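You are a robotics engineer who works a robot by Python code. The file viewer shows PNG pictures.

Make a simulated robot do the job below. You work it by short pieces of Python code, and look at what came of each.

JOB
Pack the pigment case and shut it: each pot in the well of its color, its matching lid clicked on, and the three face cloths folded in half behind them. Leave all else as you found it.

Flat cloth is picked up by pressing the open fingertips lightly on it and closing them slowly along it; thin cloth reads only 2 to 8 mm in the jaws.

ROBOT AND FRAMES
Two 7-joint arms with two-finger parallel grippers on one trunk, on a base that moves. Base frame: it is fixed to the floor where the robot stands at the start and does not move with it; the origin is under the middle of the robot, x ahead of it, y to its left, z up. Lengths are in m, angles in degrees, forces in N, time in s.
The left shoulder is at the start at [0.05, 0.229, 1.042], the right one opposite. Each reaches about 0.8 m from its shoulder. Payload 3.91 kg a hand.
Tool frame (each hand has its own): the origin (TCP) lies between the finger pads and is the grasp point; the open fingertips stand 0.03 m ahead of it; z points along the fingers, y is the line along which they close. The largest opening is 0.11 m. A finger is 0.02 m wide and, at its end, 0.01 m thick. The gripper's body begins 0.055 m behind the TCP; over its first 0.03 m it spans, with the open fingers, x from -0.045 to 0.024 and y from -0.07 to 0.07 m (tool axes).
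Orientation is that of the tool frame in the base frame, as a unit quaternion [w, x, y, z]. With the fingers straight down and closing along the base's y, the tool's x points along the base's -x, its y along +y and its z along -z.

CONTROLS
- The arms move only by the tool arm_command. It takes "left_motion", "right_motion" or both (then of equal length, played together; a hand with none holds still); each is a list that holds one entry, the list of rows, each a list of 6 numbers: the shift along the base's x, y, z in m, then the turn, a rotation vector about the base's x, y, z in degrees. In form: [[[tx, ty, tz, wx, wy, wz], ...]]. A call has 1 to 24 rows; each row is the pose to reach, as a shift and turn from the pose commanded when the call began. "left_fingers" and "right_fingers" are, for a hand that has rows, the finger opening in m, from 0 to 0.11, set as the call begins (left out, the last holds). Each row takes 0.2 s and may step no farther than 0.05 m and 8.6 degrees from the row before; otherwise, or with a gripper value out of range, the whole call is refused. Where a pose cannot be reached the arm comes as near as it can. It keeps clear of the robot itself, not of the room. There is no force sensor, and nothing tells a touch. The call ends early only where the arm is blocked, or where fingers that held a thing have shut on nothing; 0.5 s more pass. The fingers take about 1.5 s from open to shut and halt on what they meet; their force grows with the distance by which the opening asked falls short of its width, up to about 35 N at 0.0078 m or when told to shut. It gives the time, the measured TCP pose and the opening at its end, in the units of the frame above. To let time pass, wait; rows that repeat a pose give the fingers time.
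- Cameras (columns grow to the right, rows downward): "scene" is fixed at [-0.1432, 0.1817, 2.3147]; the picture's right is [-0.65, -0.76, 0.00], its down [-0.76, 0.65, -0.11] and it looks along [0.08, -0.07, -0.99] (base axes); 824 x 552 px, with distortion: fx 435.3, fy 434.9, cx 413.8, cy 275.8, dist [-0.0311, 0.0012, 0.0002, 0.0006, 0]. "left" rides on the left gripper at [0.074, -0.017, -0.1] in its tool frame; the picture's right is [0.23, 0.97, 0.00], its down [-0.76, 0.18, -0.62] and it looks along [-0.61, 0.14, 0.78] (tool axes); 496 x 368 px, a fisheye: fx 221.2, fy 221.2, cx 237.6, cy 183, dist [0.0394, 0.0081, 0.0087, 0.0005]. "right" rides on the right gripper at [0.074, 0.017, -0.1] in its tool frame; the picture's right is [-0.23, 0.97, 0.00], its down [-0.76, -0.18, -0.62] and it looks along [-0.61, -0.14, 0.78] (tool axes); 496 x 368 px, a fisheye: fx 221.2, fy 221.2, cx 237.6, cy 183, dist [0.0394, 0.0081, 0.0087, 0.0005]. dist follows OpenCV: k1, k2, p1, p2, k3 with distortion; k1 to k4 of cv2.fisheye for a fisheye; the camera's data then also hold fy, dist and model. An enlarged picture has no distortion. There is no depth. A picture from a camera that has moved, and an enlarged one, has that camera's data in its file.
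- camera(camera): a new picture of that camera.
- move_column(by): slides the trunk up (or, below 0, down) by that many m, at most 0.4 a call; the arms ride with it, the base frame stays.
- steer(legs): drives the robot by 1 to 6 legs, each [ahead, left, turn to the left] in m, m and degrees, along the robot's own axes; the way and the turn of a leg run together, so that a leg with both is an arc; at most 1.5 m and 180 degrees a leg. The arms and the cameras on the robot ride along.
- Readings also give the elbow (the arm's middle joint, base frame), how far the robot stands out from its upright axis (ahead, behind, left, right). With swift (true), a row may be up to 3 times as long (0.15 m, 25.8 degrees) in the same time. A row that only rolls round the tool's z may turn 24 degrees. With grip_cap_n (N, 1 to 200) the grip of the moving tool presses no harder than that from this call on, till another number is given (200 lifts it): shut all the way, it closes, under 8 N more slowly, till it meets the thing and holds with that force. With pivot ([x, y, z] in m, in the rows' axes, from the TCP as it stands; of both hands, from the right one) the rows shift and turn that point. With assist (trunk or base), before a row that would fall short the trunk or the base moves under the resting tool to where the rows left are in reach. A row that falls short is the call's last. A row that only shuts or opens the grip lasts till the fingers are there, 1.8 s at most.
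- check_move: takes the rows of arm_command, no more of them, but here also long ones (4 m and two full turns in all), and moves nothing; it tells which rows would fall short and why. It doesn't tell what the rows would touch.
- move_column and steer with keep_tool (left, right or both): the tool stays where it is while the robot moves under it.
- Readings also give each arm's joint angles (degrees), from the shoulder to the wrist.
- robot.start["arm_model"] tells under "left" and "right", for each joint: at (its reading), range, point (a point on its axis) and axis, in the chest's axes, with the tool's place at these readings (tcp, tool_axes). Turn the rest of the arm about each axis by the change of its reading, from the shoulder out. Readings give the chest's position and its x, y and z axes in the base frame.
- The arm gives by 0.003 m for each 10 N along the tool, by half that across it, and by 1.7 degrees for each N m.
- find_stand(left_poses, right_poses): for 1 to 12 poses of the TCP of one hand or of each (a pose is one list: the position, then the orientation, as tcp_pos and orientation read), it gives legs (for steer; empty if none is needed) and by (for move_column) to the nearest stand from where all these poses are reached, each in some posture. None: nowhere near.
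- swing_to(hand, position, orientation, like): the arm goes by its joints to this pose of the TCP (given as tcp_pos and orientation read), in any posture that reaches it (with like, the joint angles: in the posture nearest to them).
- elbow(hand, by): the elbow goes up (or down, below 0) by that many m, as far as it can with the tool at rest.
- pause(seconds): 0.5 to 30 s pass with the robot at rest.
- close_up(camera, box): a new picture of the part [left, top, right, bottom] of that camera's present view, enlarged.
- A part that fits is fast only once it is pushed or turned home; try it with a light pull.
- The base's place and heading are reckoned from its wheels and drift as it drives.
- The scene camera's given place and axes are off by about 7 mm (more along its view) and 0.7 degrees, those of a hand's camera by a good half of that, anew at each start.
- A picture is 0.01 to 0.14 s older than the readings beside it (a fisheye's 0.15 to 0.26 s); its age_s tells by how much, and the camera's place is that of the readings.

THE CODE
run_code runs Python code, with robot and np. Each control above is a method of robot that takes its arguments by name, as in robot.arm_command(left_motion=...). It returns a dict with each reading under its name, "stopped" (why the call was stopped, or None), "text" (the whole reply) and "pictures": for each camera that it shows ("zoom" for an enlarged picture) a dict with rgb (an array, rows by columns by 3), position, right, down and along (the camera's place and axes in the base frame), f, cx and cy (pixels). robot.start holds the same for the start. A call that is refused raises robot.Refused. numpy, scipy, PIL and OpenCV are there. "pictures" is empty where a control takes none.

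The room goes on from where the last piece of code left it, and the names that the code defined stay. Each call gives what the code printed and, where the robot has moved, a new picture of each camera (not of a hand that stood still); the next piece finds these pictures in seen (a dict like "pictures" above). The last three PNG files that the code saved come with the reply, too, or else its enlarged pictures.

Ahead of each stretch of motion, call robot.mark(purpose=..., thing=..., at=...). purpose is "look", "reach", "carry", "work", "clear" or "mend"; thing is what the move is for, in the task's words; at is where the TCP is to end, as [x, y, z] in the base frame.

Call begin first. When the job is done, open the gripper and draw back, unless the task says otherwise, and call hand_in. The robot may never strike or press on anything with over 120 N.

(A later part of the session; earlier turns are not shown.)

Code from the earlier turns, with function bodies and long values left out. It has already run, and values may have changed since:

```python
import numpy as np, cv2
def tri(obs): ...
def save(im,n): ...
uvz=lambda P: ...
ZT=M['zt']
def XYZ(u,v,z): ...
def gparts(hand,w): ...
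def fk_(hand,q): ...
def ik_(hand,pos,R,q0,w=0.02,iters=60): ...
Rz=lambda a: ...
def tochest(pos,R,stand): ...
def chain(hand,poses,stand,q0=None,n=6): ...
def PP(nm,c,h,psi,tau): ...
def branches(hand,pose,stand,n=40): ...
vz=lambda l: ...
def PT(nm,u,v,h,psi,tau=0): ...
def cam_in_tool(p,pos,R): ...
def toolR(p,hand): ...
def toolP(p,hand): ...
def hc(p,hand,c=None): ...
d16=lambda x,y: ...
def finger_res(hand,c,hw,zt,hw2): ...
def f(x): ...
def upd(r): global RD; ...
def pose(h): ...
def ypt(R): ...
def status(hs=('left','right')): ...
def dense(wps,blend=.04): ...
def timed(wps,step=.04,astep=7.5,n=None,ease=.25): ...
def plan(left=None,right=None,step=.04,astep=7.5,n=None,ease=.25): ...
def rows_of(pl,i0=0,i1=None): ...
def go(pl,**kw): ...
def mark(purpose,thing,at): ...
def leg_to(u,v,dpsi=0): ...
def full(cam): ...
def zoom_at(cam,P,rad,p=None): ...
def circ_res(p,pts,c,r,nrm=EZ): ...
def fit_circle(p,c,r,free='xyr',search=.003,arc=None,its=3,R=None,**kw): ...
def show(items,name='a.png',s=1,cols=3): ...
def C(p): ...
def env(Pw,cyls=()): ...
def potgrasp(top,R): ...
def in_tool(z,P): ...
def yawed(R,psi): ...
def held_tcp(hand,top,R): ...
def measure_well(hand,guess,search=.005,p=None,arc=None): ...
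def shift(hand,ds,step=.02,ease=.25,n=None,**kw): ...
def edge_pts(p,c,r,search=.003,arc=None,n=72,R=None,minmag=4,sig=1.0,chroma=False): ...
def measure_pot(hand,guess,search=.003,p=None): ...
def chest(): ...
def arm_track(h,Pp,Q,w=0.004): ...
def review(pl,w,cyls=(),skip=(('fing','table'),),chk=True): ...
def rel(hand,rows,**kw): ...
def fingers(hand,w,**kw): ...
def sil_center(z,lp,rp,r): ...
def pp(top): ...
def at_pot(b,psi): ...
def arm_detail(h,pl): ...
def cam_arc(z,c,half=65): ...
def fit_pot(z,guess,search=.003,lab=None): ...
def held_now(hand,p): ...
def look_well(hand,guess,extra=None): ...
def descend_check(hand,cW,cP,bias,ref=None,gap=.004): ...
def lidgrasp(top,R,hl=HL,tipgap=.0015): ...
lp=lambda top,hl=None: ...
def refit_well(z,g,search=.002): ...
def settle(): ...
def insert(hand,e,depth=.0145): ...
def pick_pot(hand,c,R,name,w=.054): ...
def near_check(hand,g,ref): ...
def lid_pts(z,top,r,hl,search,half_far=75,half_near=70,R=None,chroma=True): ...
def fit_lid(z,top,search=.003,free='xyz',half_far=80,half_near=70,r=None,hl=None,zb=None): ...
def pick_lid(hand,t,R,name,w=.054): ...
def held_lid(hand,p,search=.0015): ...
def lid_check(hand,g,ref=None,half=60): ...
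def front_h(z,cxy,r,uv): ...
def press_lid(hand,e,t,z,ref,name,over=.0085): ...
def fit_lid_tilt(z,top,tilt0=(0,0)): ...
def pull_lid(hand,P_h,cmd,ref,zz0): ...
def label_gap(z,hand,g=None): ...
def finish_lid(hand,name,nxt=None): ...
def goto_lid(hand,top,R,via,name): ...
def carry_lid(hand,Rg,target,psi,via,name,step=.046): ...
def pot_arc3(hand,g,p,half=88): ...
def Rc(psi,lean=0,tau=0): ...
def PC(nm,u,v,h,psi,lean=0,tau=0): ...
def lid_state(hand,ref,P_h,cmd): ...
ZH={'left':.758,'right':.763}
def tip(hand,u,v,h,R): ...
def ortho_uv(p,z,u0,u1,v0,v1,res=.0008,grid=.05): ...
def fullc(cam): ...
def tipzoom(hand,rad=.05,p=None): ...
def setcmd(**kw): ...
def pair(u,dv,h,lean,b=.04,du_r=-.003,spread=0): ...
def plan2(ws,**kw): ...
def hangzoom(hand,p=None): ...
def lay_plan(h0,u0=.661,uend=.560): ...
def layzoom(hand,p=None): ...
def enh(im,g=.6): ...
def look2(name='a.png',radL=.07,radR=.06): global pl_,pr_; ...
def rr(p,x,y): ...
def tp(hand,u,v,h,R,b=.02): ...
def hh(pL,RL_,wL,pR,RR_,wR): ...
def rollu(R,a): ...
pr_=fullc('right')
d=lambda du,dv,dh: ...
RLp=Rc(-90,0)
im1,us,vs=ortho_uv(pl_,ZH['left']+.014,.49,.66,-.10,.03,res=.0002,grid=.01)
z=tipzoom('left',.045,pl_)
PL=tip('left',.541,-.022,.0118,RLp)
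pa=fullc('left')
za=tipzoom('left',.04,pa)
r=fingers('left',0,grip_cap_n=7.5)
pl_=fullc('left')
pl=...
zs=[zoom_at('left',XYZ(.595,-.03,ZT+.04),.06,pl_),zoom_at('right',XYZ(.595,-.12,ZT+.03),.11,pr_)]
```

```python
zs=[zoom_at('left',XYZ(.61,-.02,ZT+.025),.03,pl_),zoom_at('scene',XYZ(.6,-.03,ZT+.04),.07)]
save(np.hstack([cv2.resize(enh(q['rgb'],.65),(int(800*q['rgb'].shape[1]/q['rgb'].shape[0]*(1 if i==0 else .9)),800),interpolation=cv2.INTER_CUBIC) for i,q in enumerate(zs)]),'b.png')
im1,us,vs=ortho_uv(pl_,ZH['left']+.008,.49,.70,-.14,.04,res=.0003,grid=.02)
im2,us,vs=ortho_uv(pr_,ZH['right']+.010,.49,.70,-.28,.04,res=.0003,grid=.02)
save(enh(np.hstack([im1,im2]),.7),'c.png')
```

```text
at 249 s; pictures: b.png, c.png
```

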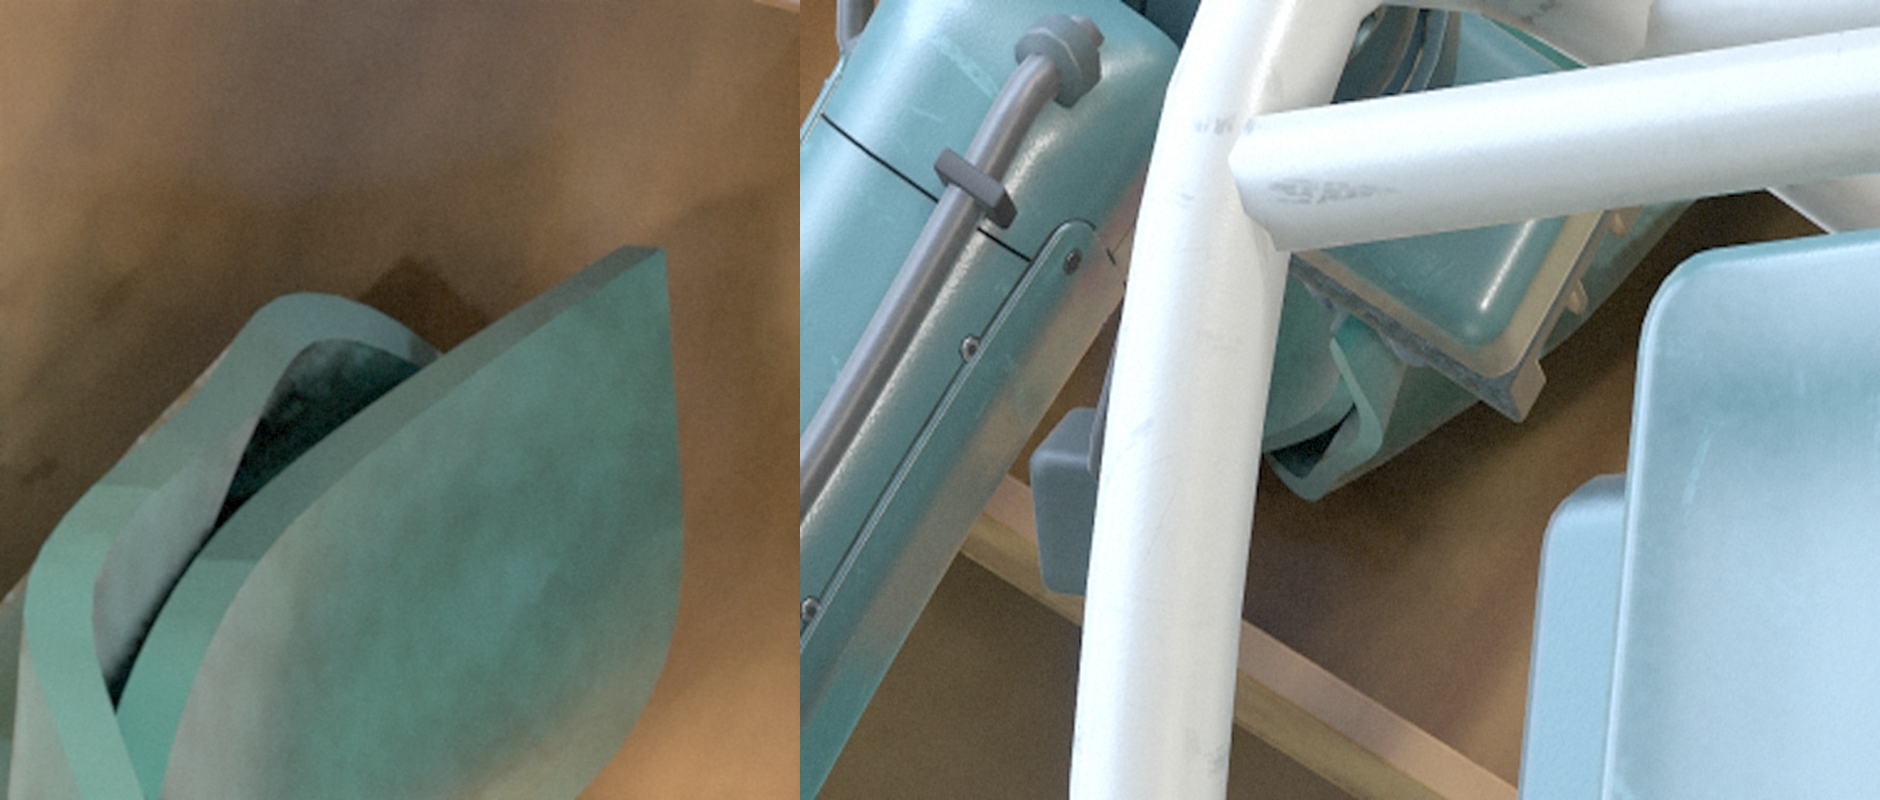

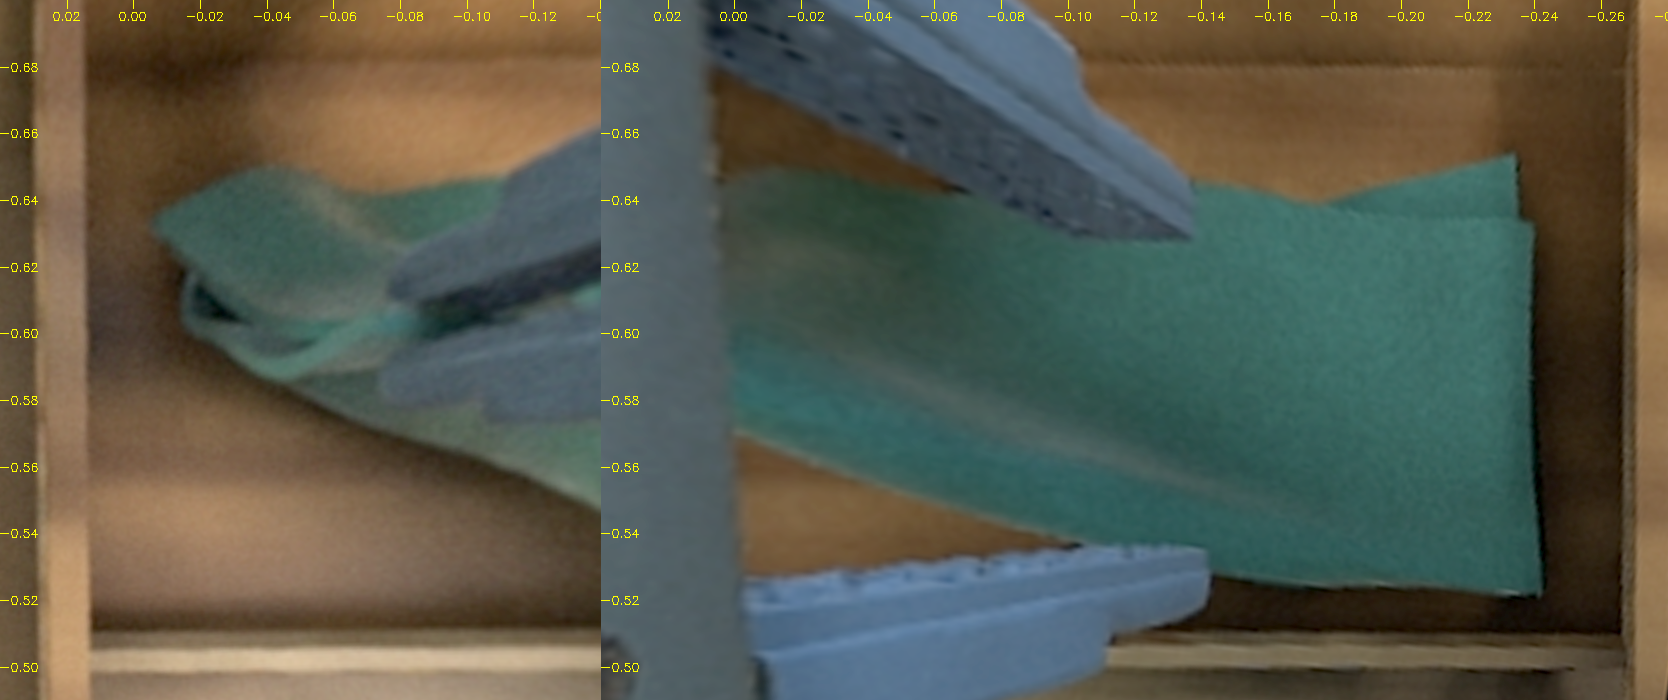

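```python
pl=plan(left=[tp('left',.588,-.058,.118,Rc(-90,8),.02),tp('left',.596,-.076,.142,Rc(-90,8))],right=[tp('right',.56,-.245,.13,Rc(90,4))],step=.018,astep=4)
print([hh(a,Ra,.006,b,Rb,.048) for a,Ra,b,Rb in zip(pl['left'][1],pl['left'][2].as_matrix(),pl['right'][1],pl['right'][2].as_matrix())])
mark('mend','teal face cloth',pl['left'][1][-1])
go(pl); settle(); status(); look2()
zs=[zoom_at('left',XYZ(.605,-.035,ZT+.05),.06,pl_),zoom_at('right',XYZ(.595,-.15,ZT+.04),.11,pr_)]
save(np.hstack([cv2.resize(enh(q['rgb'],.7),(900,900)) for q in zs]),'b.png')
save(enh(zoom_at('scene',XYZ(.6,-.04,ZT+.05),.07)['rgb'],.7),'c.png')
```

```text
[0.0463, 0.0496, 0.0557, 0.0618, 0.0644]
left uvh [ 0.5916 -0.076   0.1731] yaw/tilt/roll [-90.   -0.    8.1] w 0.0055 q [ 84  -7 -88  81  76 -92  -2] elbow [0.54 0.22 1.11]
right uvh [ 0.5582 -0.2455  0.1667] yaw/tilt/roll [89.6  0.1 -4.5] w 0.0482 q [ 80  73 -85 124  82 -85 -38] elbow [ 0.34 -0.47  1.12]
t 251.3 base [0.1532, 0.113, 20.3] chest [0.1529, 0.1124, 1.1419]
at 251 s; pictures: scene, right, left, a.png, b.png, c.png
```

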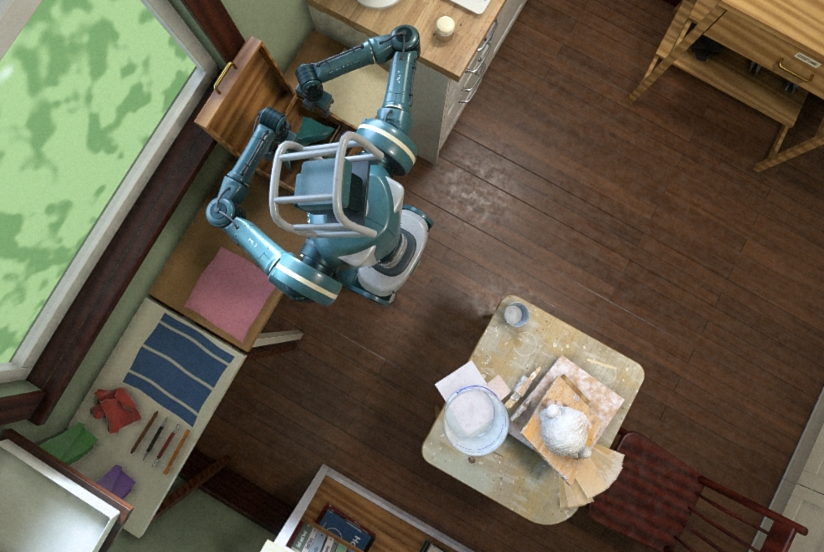

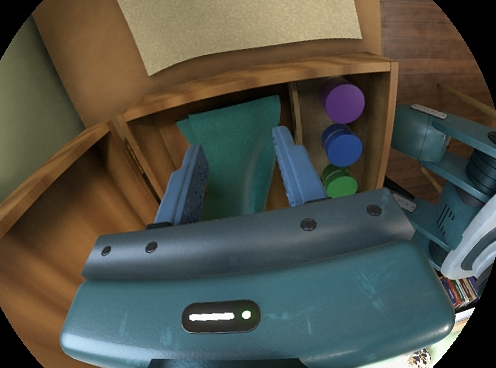

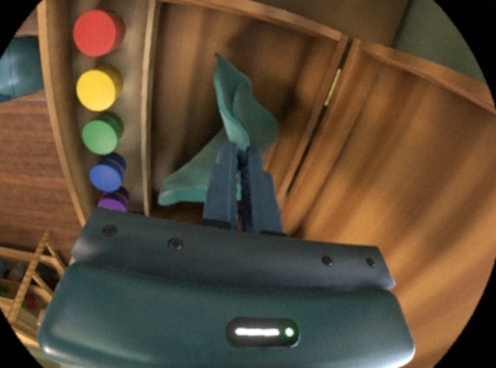

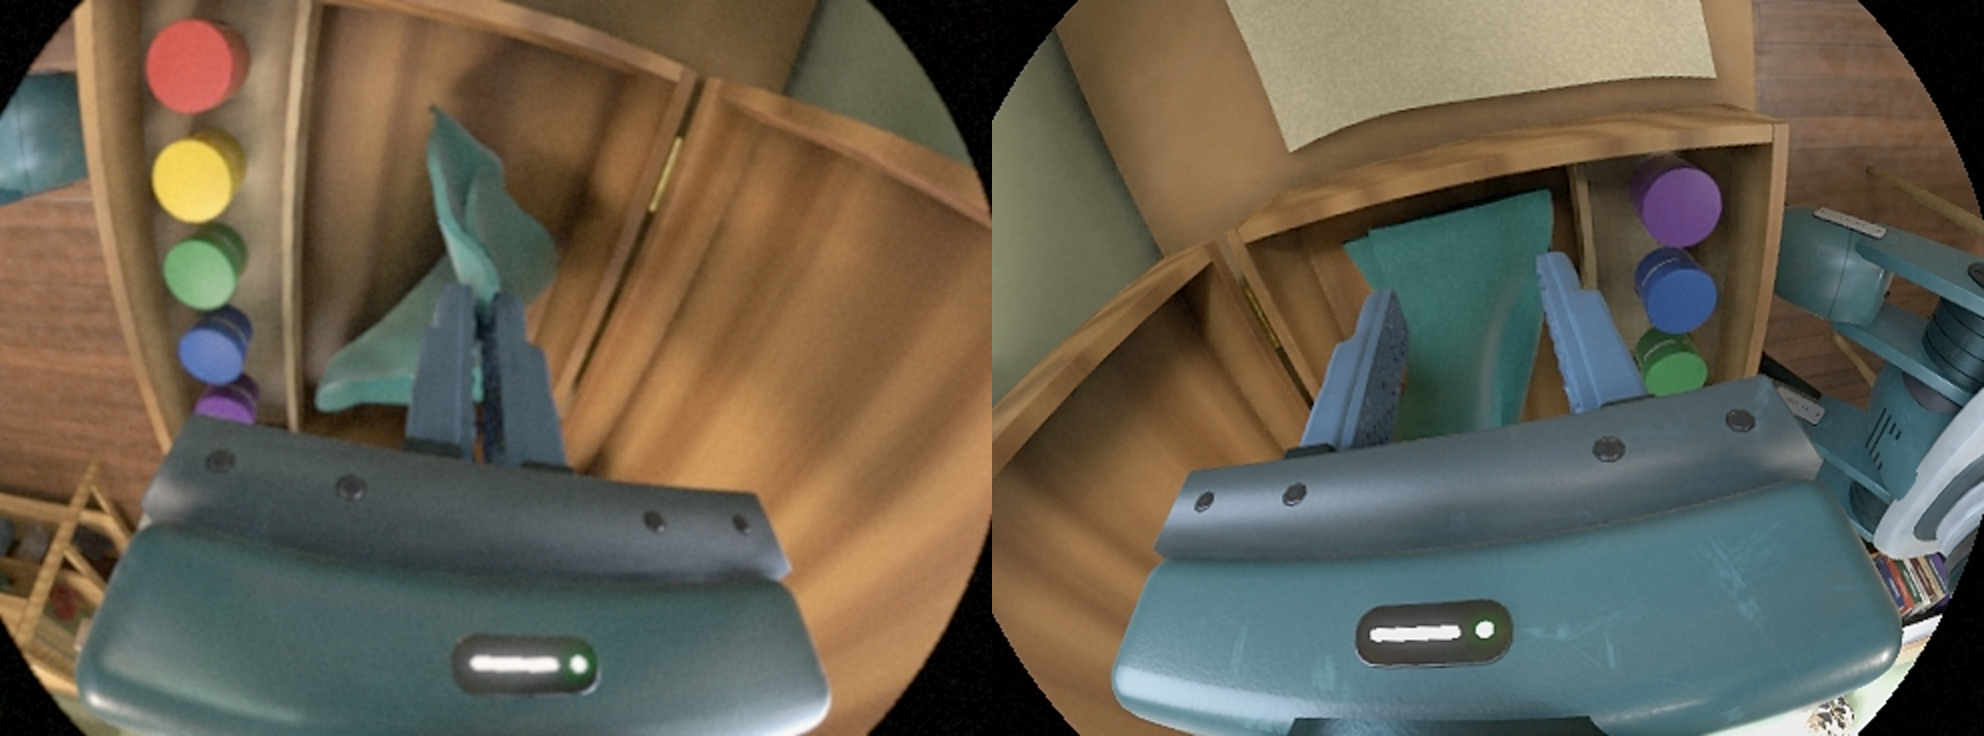

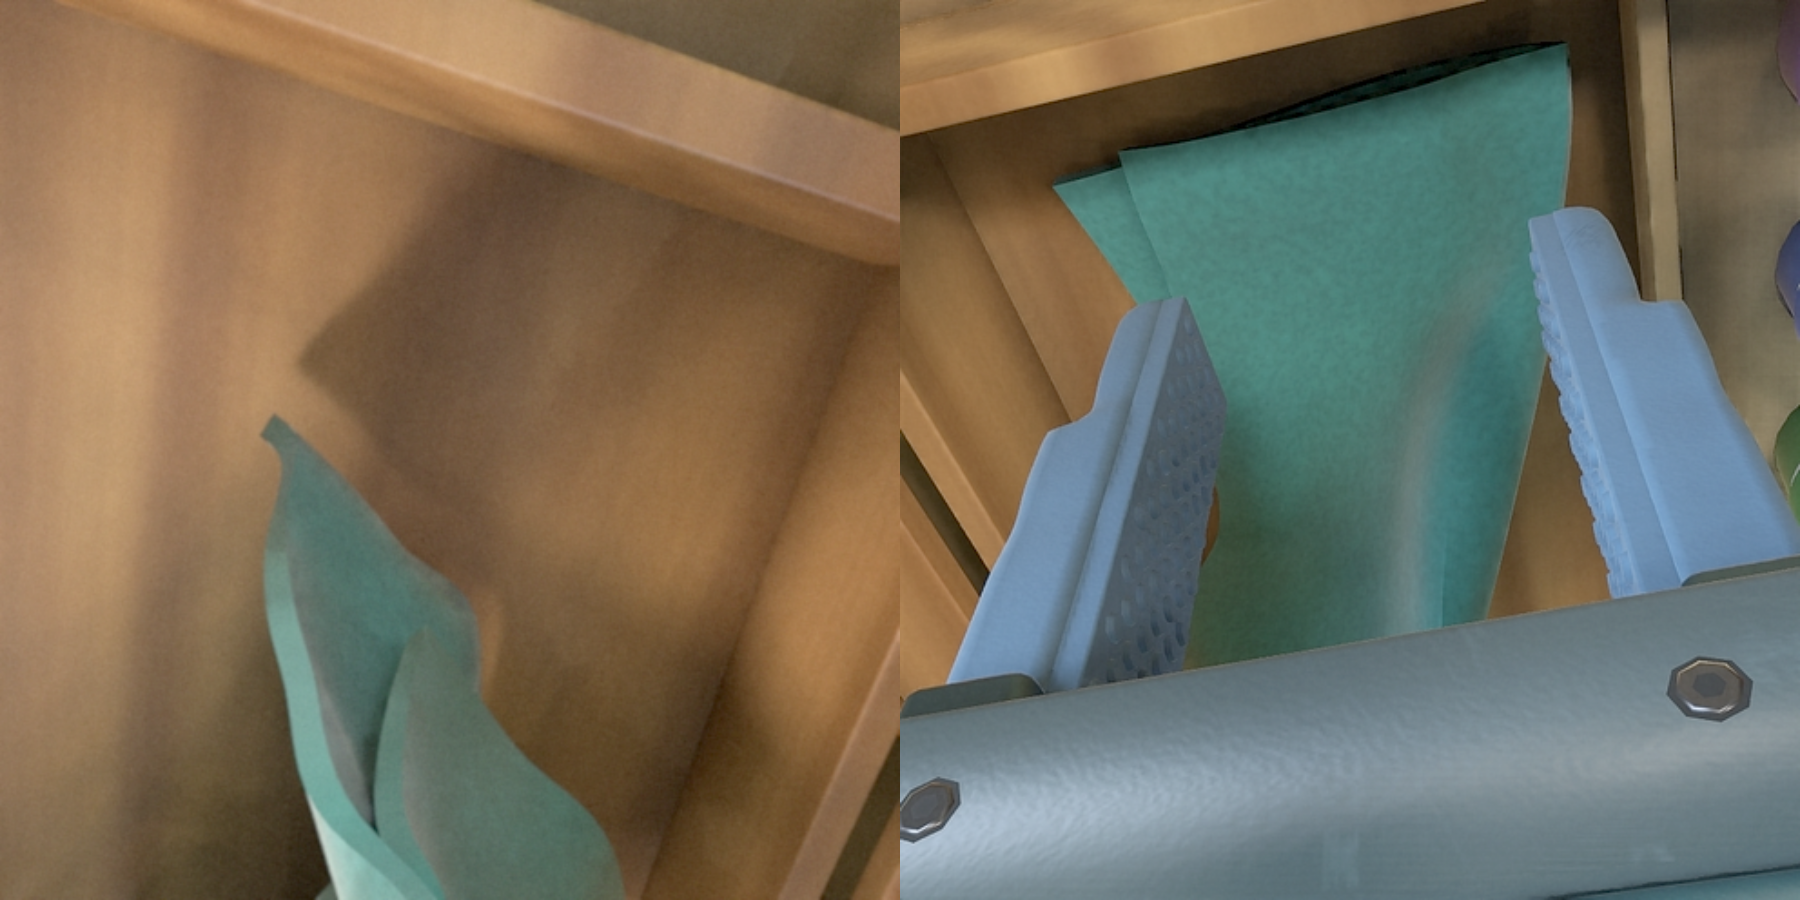

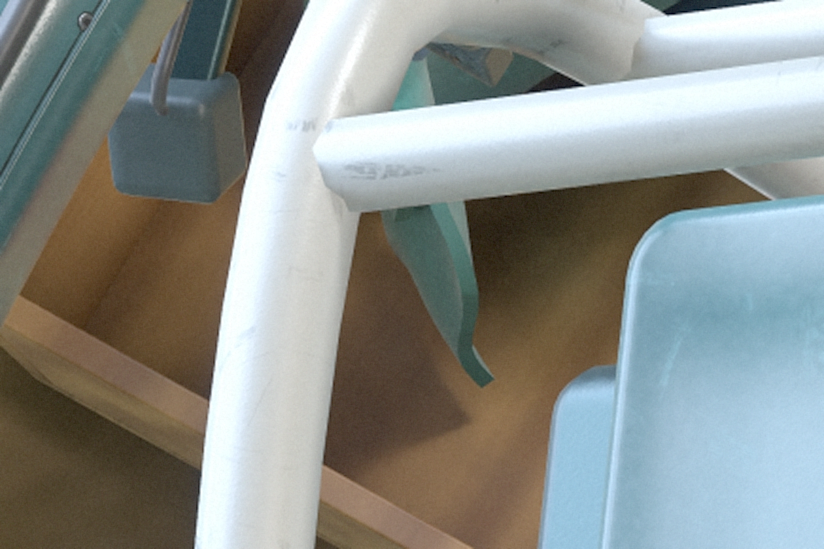

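```python
Xc,e=tri([(C(zs[0]),272*496/900,424*496/900),(C(zoom_at('scene',XYZ(.6,-.04,ZT+.05),.07)),488,382)]); print('corner',uvz(Xc)-[0,0,ZT],e)
Rl=Rc(-108,30)
pl=plan(left=[tp('left',.632,-.08,.136,Rl)],step=.015,astep=6)
review(pl,.006,chk=False); pR,RRm=pose('right')
print([hh(a,Ra,.006,pR,RRm,.048) for a,Ra in zip(pl['left'][1],pl['left'][2].as_matrix())])
mark('mend','teal face cloth',pl['left'][1][-1])
go(pl); settle(); status(['left']); look2()
zs=[zoom_at('left',XYZ(.63,-.045,ZT+.05),.06,pl_),zoom_at('right',XYZ(.595,-.15,ZT+.04),.11,pr_)]
save(np.hstack([cv2.resize(enh(q['rgb'],.7),(900,900)) for q in zs]),'b.png')
zsc=zoom_at('scene',XYZ(.62,-.04,ZT+.05),.07); save(enh(zsc['rgb'],.7),'c.png')
```

```text
corner [ 0.5762 -0.0272  0.0292] [0.0001, 0.0001]
left 7 rows; hand [((0.0611, 'fing', 'lid'), 6), ((0.063, 'fing', 'lid'), 5)] | arm (0.113, 'lid', 16, np.float64(0.0), [0.54, 0.22, 1.11]) min joint margin 14 max err 0.0 q end [  90   -9 -100   88   60  -84   -7]
[0.0642, 0.0614, 0.0585, 0.0583, 0.0601, 0.0619, 0.0629]
left uvh [ 0.6174 -0.08    0.1634] yaw/tilt/roll [-110.3  -11.5   28. ] w 0.0055 q [ 88  -9 -98  87  59 -86  -8] elbow [0.54 0.22 1.13]
t 253.5 base [0.1532, 0.113, 20.3] chest [0.1529, 0.1124, 1.1419]
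at 254 s; pictures: scene, left, a.png, b.png, c.png
```

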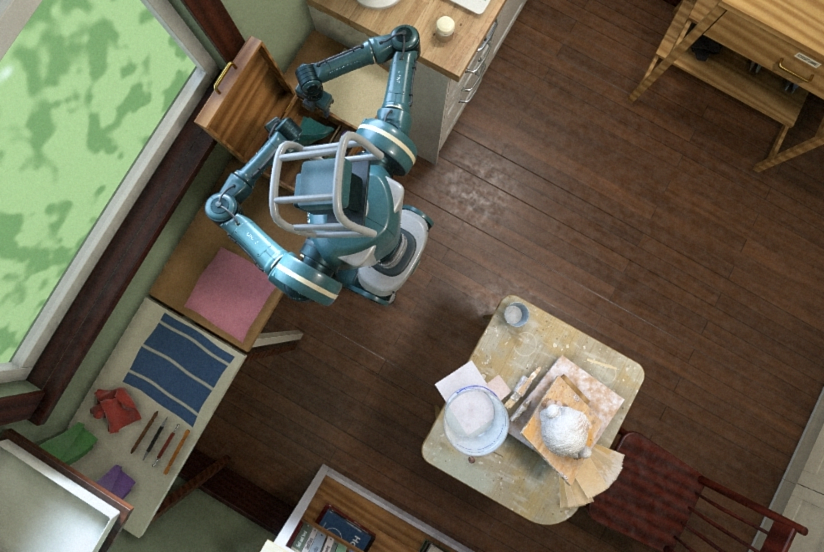

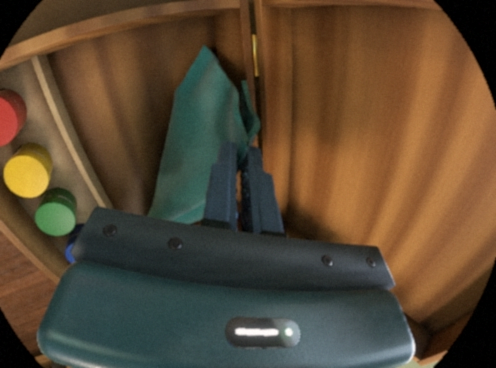

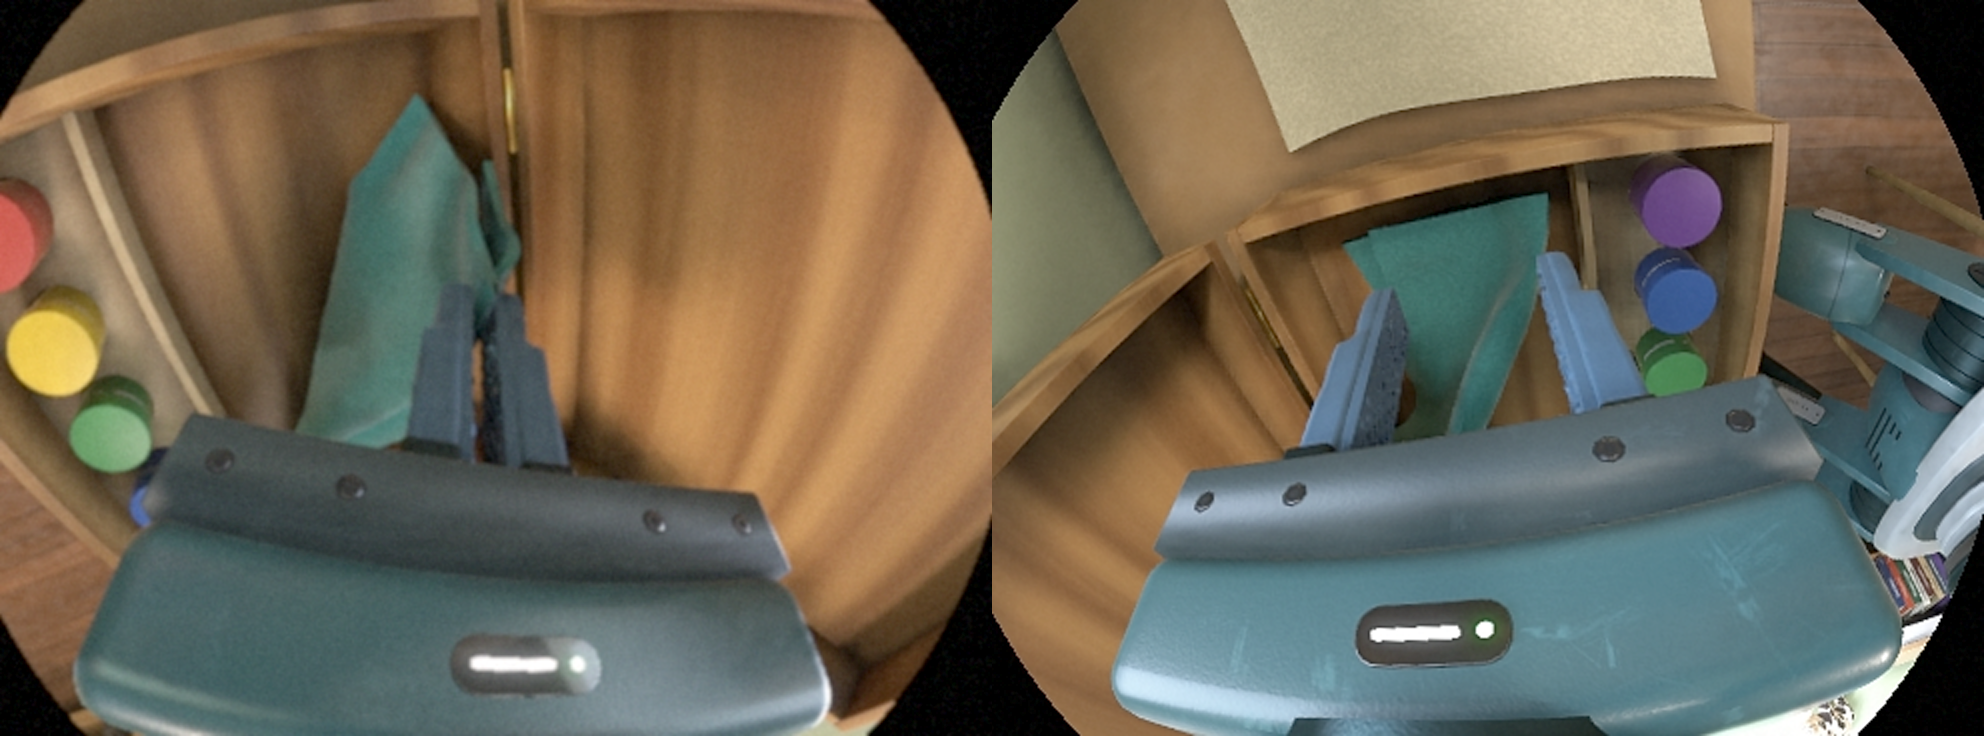

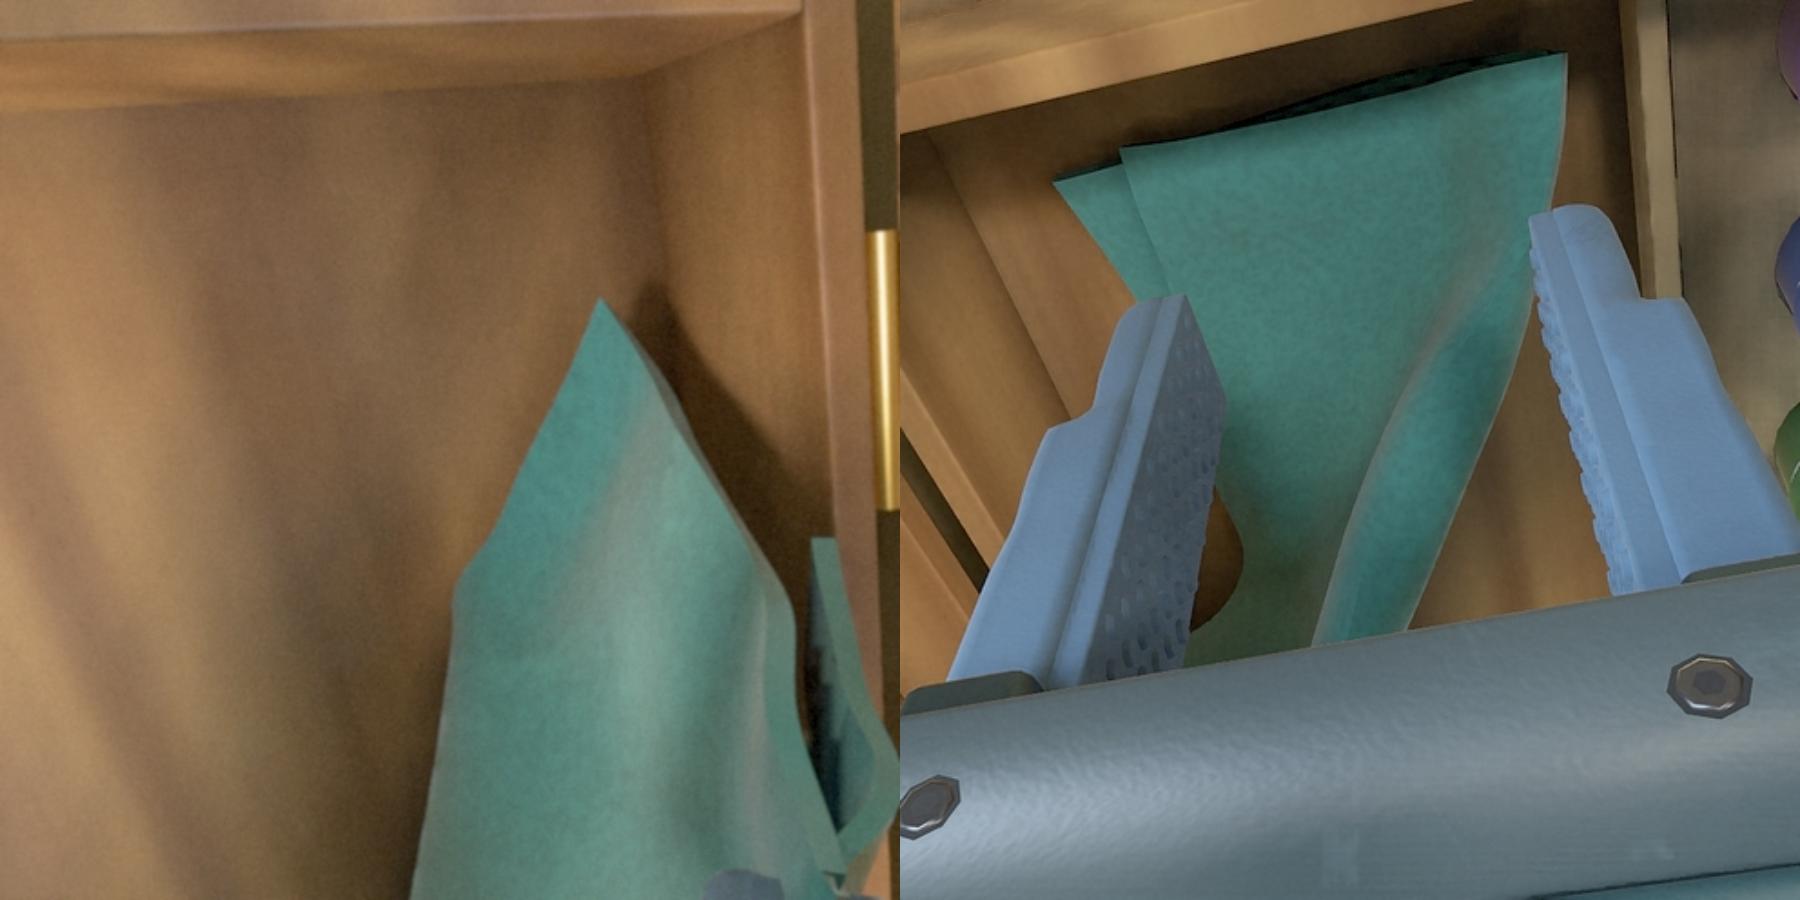

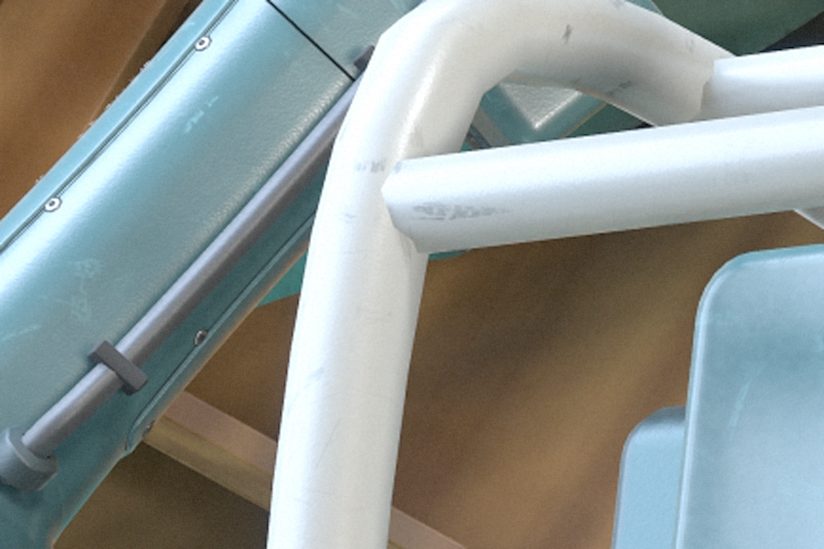

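```python
pl=plan(left=[tp('left',.603,-.05,.107,Rc(-104,28),.02),tp('left',.568,-.028,.071,Rc(-97,24),.02),tp('left',.537,-.017,.042,Rc(-91,18),.008),tp('left',.551,-.016,.02,Rc(-90,12))],step=.015,astep=4)
review(pl,.006,chk=False)
mark('mend','teal face cloth',pl['left'][1][-1])
go(pl); settle(); status(['left']); look2()
zs=[zoom_at('left',XYZ(.595,-.025,ZT+.02),.07,pl_),zoom_at('right',XYZ(.595,-.12,ZT+.02),.13,pr_)]
save(np.hstack([cv2.resize(enh(q['rgb'],.7),(900,900)) for q in zs]),'b.png')
im1,us,vs=ortho_uv(pl_,ZH['left']+.010,.49,.70,-.14,.04,res=.0003,grid=.02)
im2,us,vs=ortho_uv(pr_,ZH['right']+.010,.49,.70,-.28,.04,res=.0003,grid=.02)
save(enh(np.hstack([im1,im2]),.7),'c.png')
```

```text
left 16 rows; hand [((0.0079, 'fing', 'floor'), 15), ((0.0093, 'fing', 'floor'), 14)] | arm (0.118, 'lside', 26, np.float64(0.0), [0.53, 0.28, 1.05]) min joint margin 15 max err 0.0 q end [  74    3 -102   98   60  -82   10]
left uvh [ 0.5439 -0.0162  0.0505] yaw/tilt/roll [-90.2   0.2  12.3] w 0.0055 q [  73    3 -102   98   59  -82   10] elbow [0.53 0.28 1.05]
t 258.2 base [0.1532, 0.113, 20.3] chest [0.153, 0.1123, 1.1418]
at 258 s; pictures: scene, left, a.png, b.png, c.png
```

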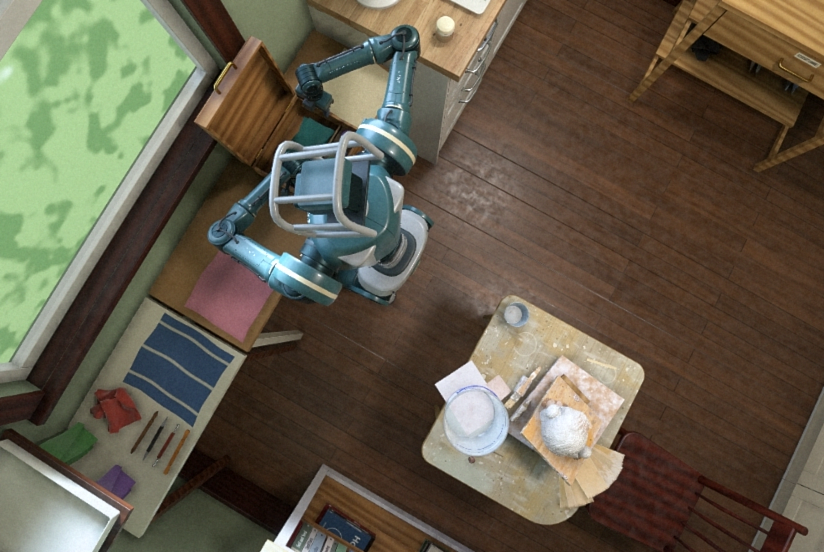

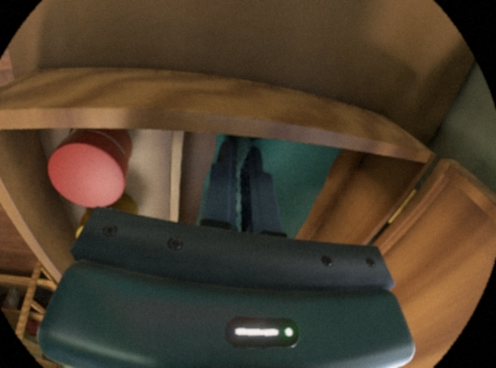

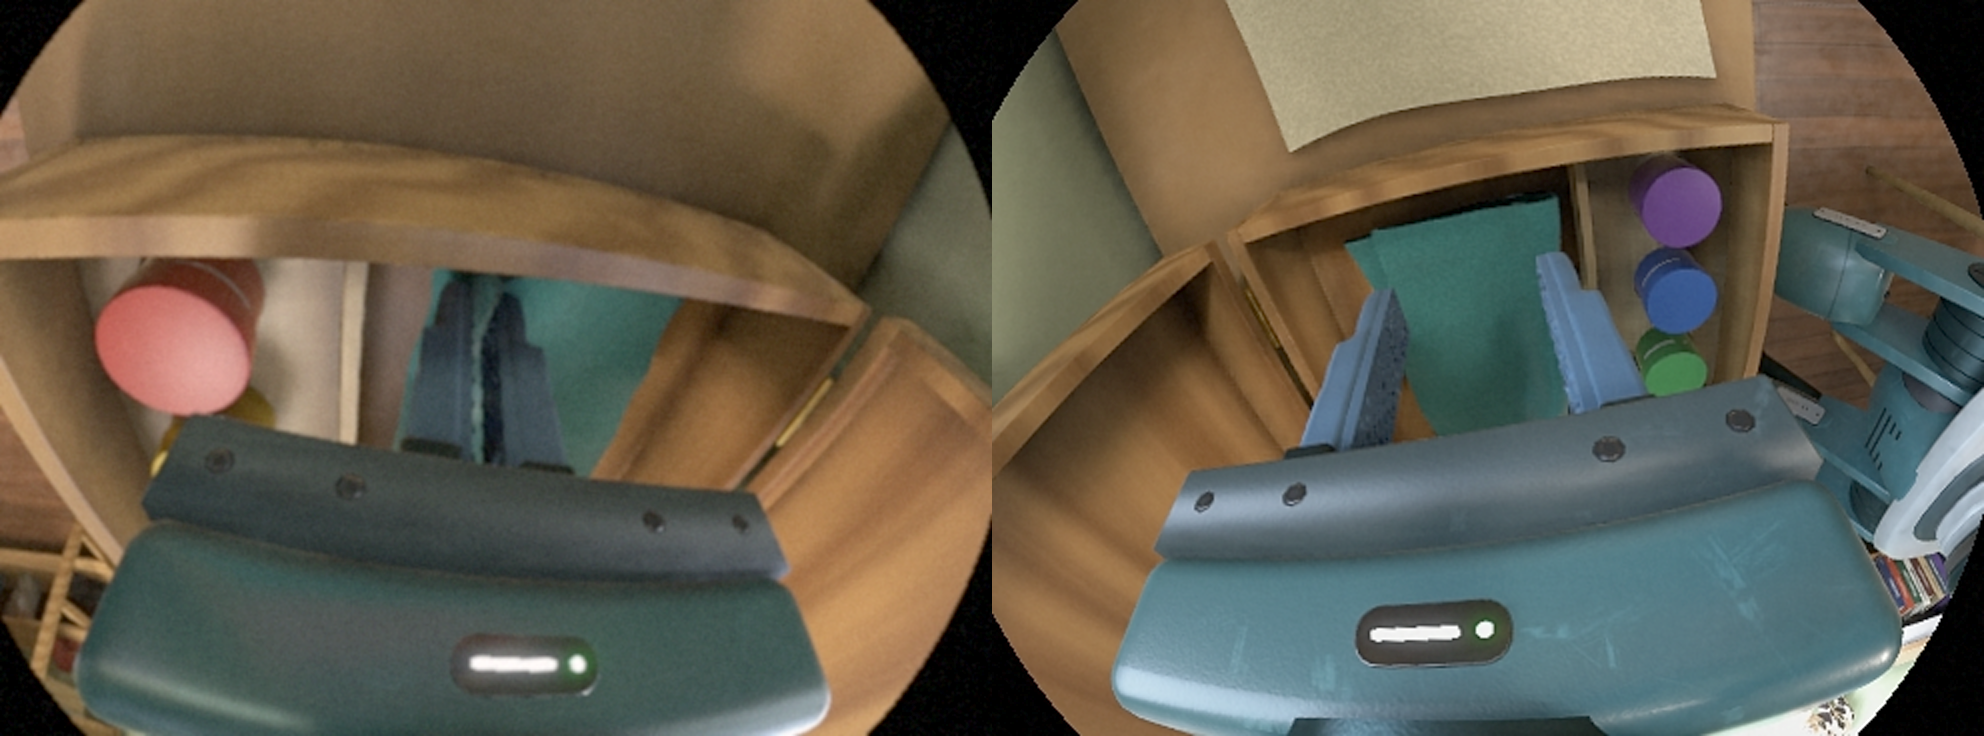

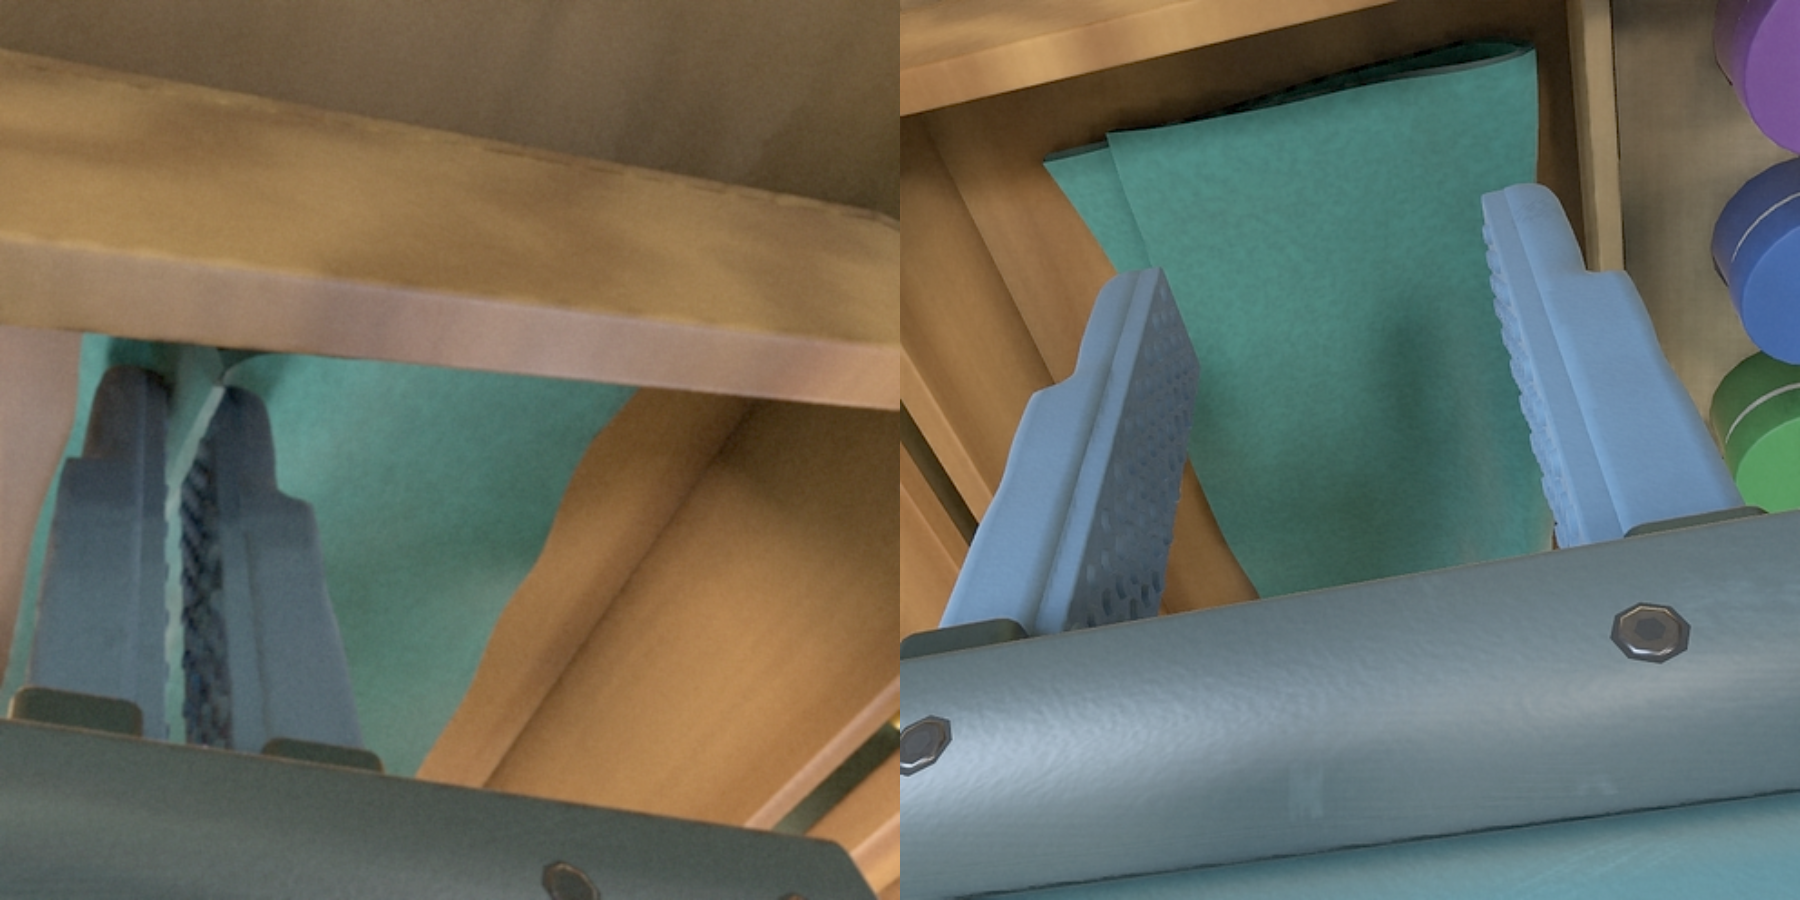

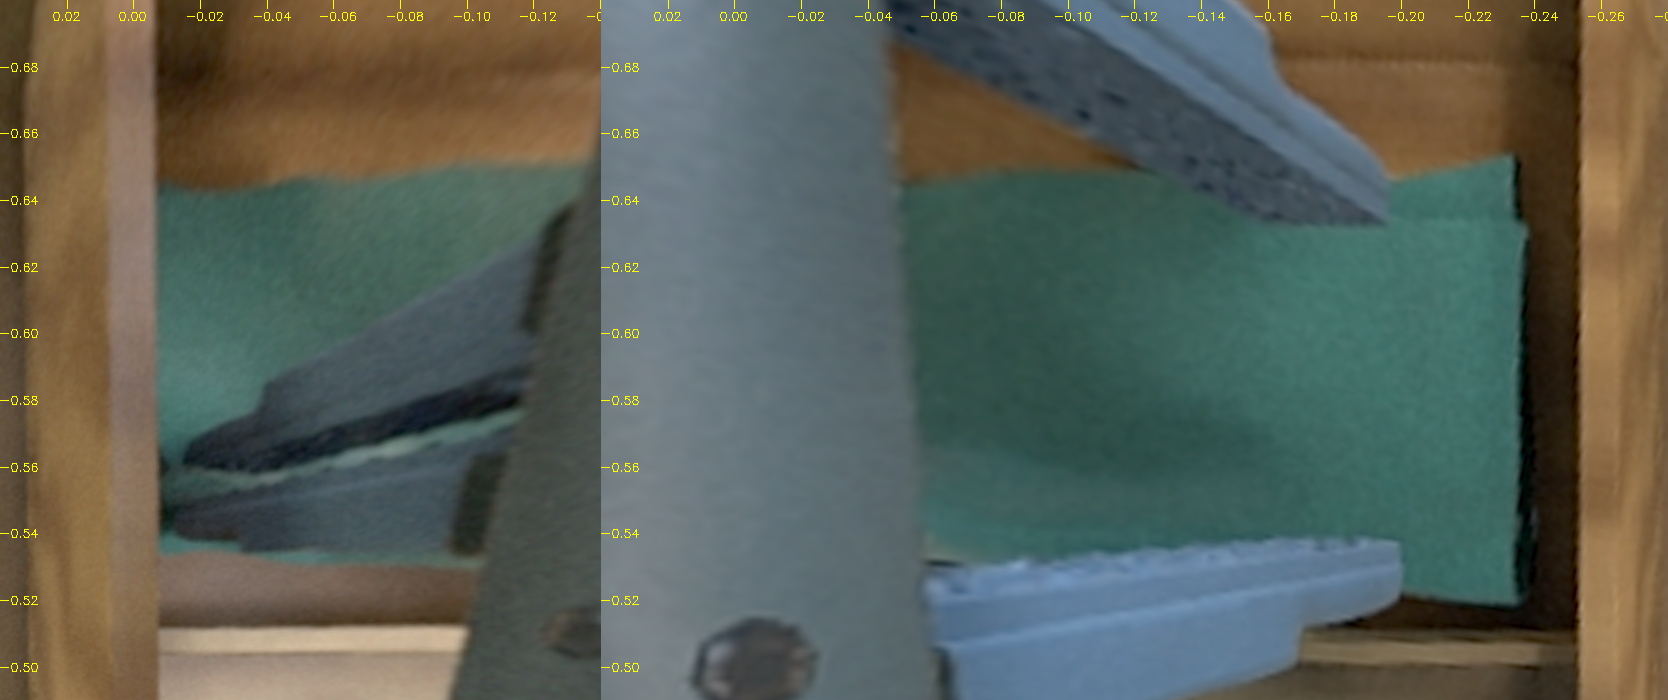

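```python
p0,R0=pose('left')
mark('clear','teal face cloth',p0+d(0,0,.05))
r=rel('left',[d(0,0,0),d(0,0,0.001),d(0,0,.002),d(0,0,.006),d(0,0,.018),d(0,-.004,.034),d(0,-.008,.046),d(0,-.01,.05)],left_fingers=.032)
settle(); status(['left']); look2()
zs=[zoom_at('left',XYZ(.595,-.025,ZT+.02),.07,pl_),zoom_at('right',XYZ(.595,-.12,ZT+.02),.13,pr_)]
save(np.hstack([cv2.resize(enh(q['rgb'],.7),(900,900)) for q in zs]),'b.png')
im1,us,vs=ortho_uv(pl_,ZH['left']+.010,.49,.70,-.14,.04,res=.0003,grid=.02)
im2,us,vs=ortho_uv(pr_,ZH['right']+.010,.49,.70,-.28,.04,res=.0003,grid=.02)
save(enh(np.hstack([im1,im2]),.7),'c.png')
```

```text
left uvh [ 0.5445 -0.026   0.1008] yaw/tilt/roll [-90.2   0.4  12.3] w 0.0323 q [ 77   2 -97 100  64 -87  10] elbow [0.53 0.27 1.07]
t 261.2 base [0.1532, 0.1131, 20.3] chest [0.153, 0.1123, 1.1418]
at 261 s; pictures: scene, left, a.png, b.png, c.png
```

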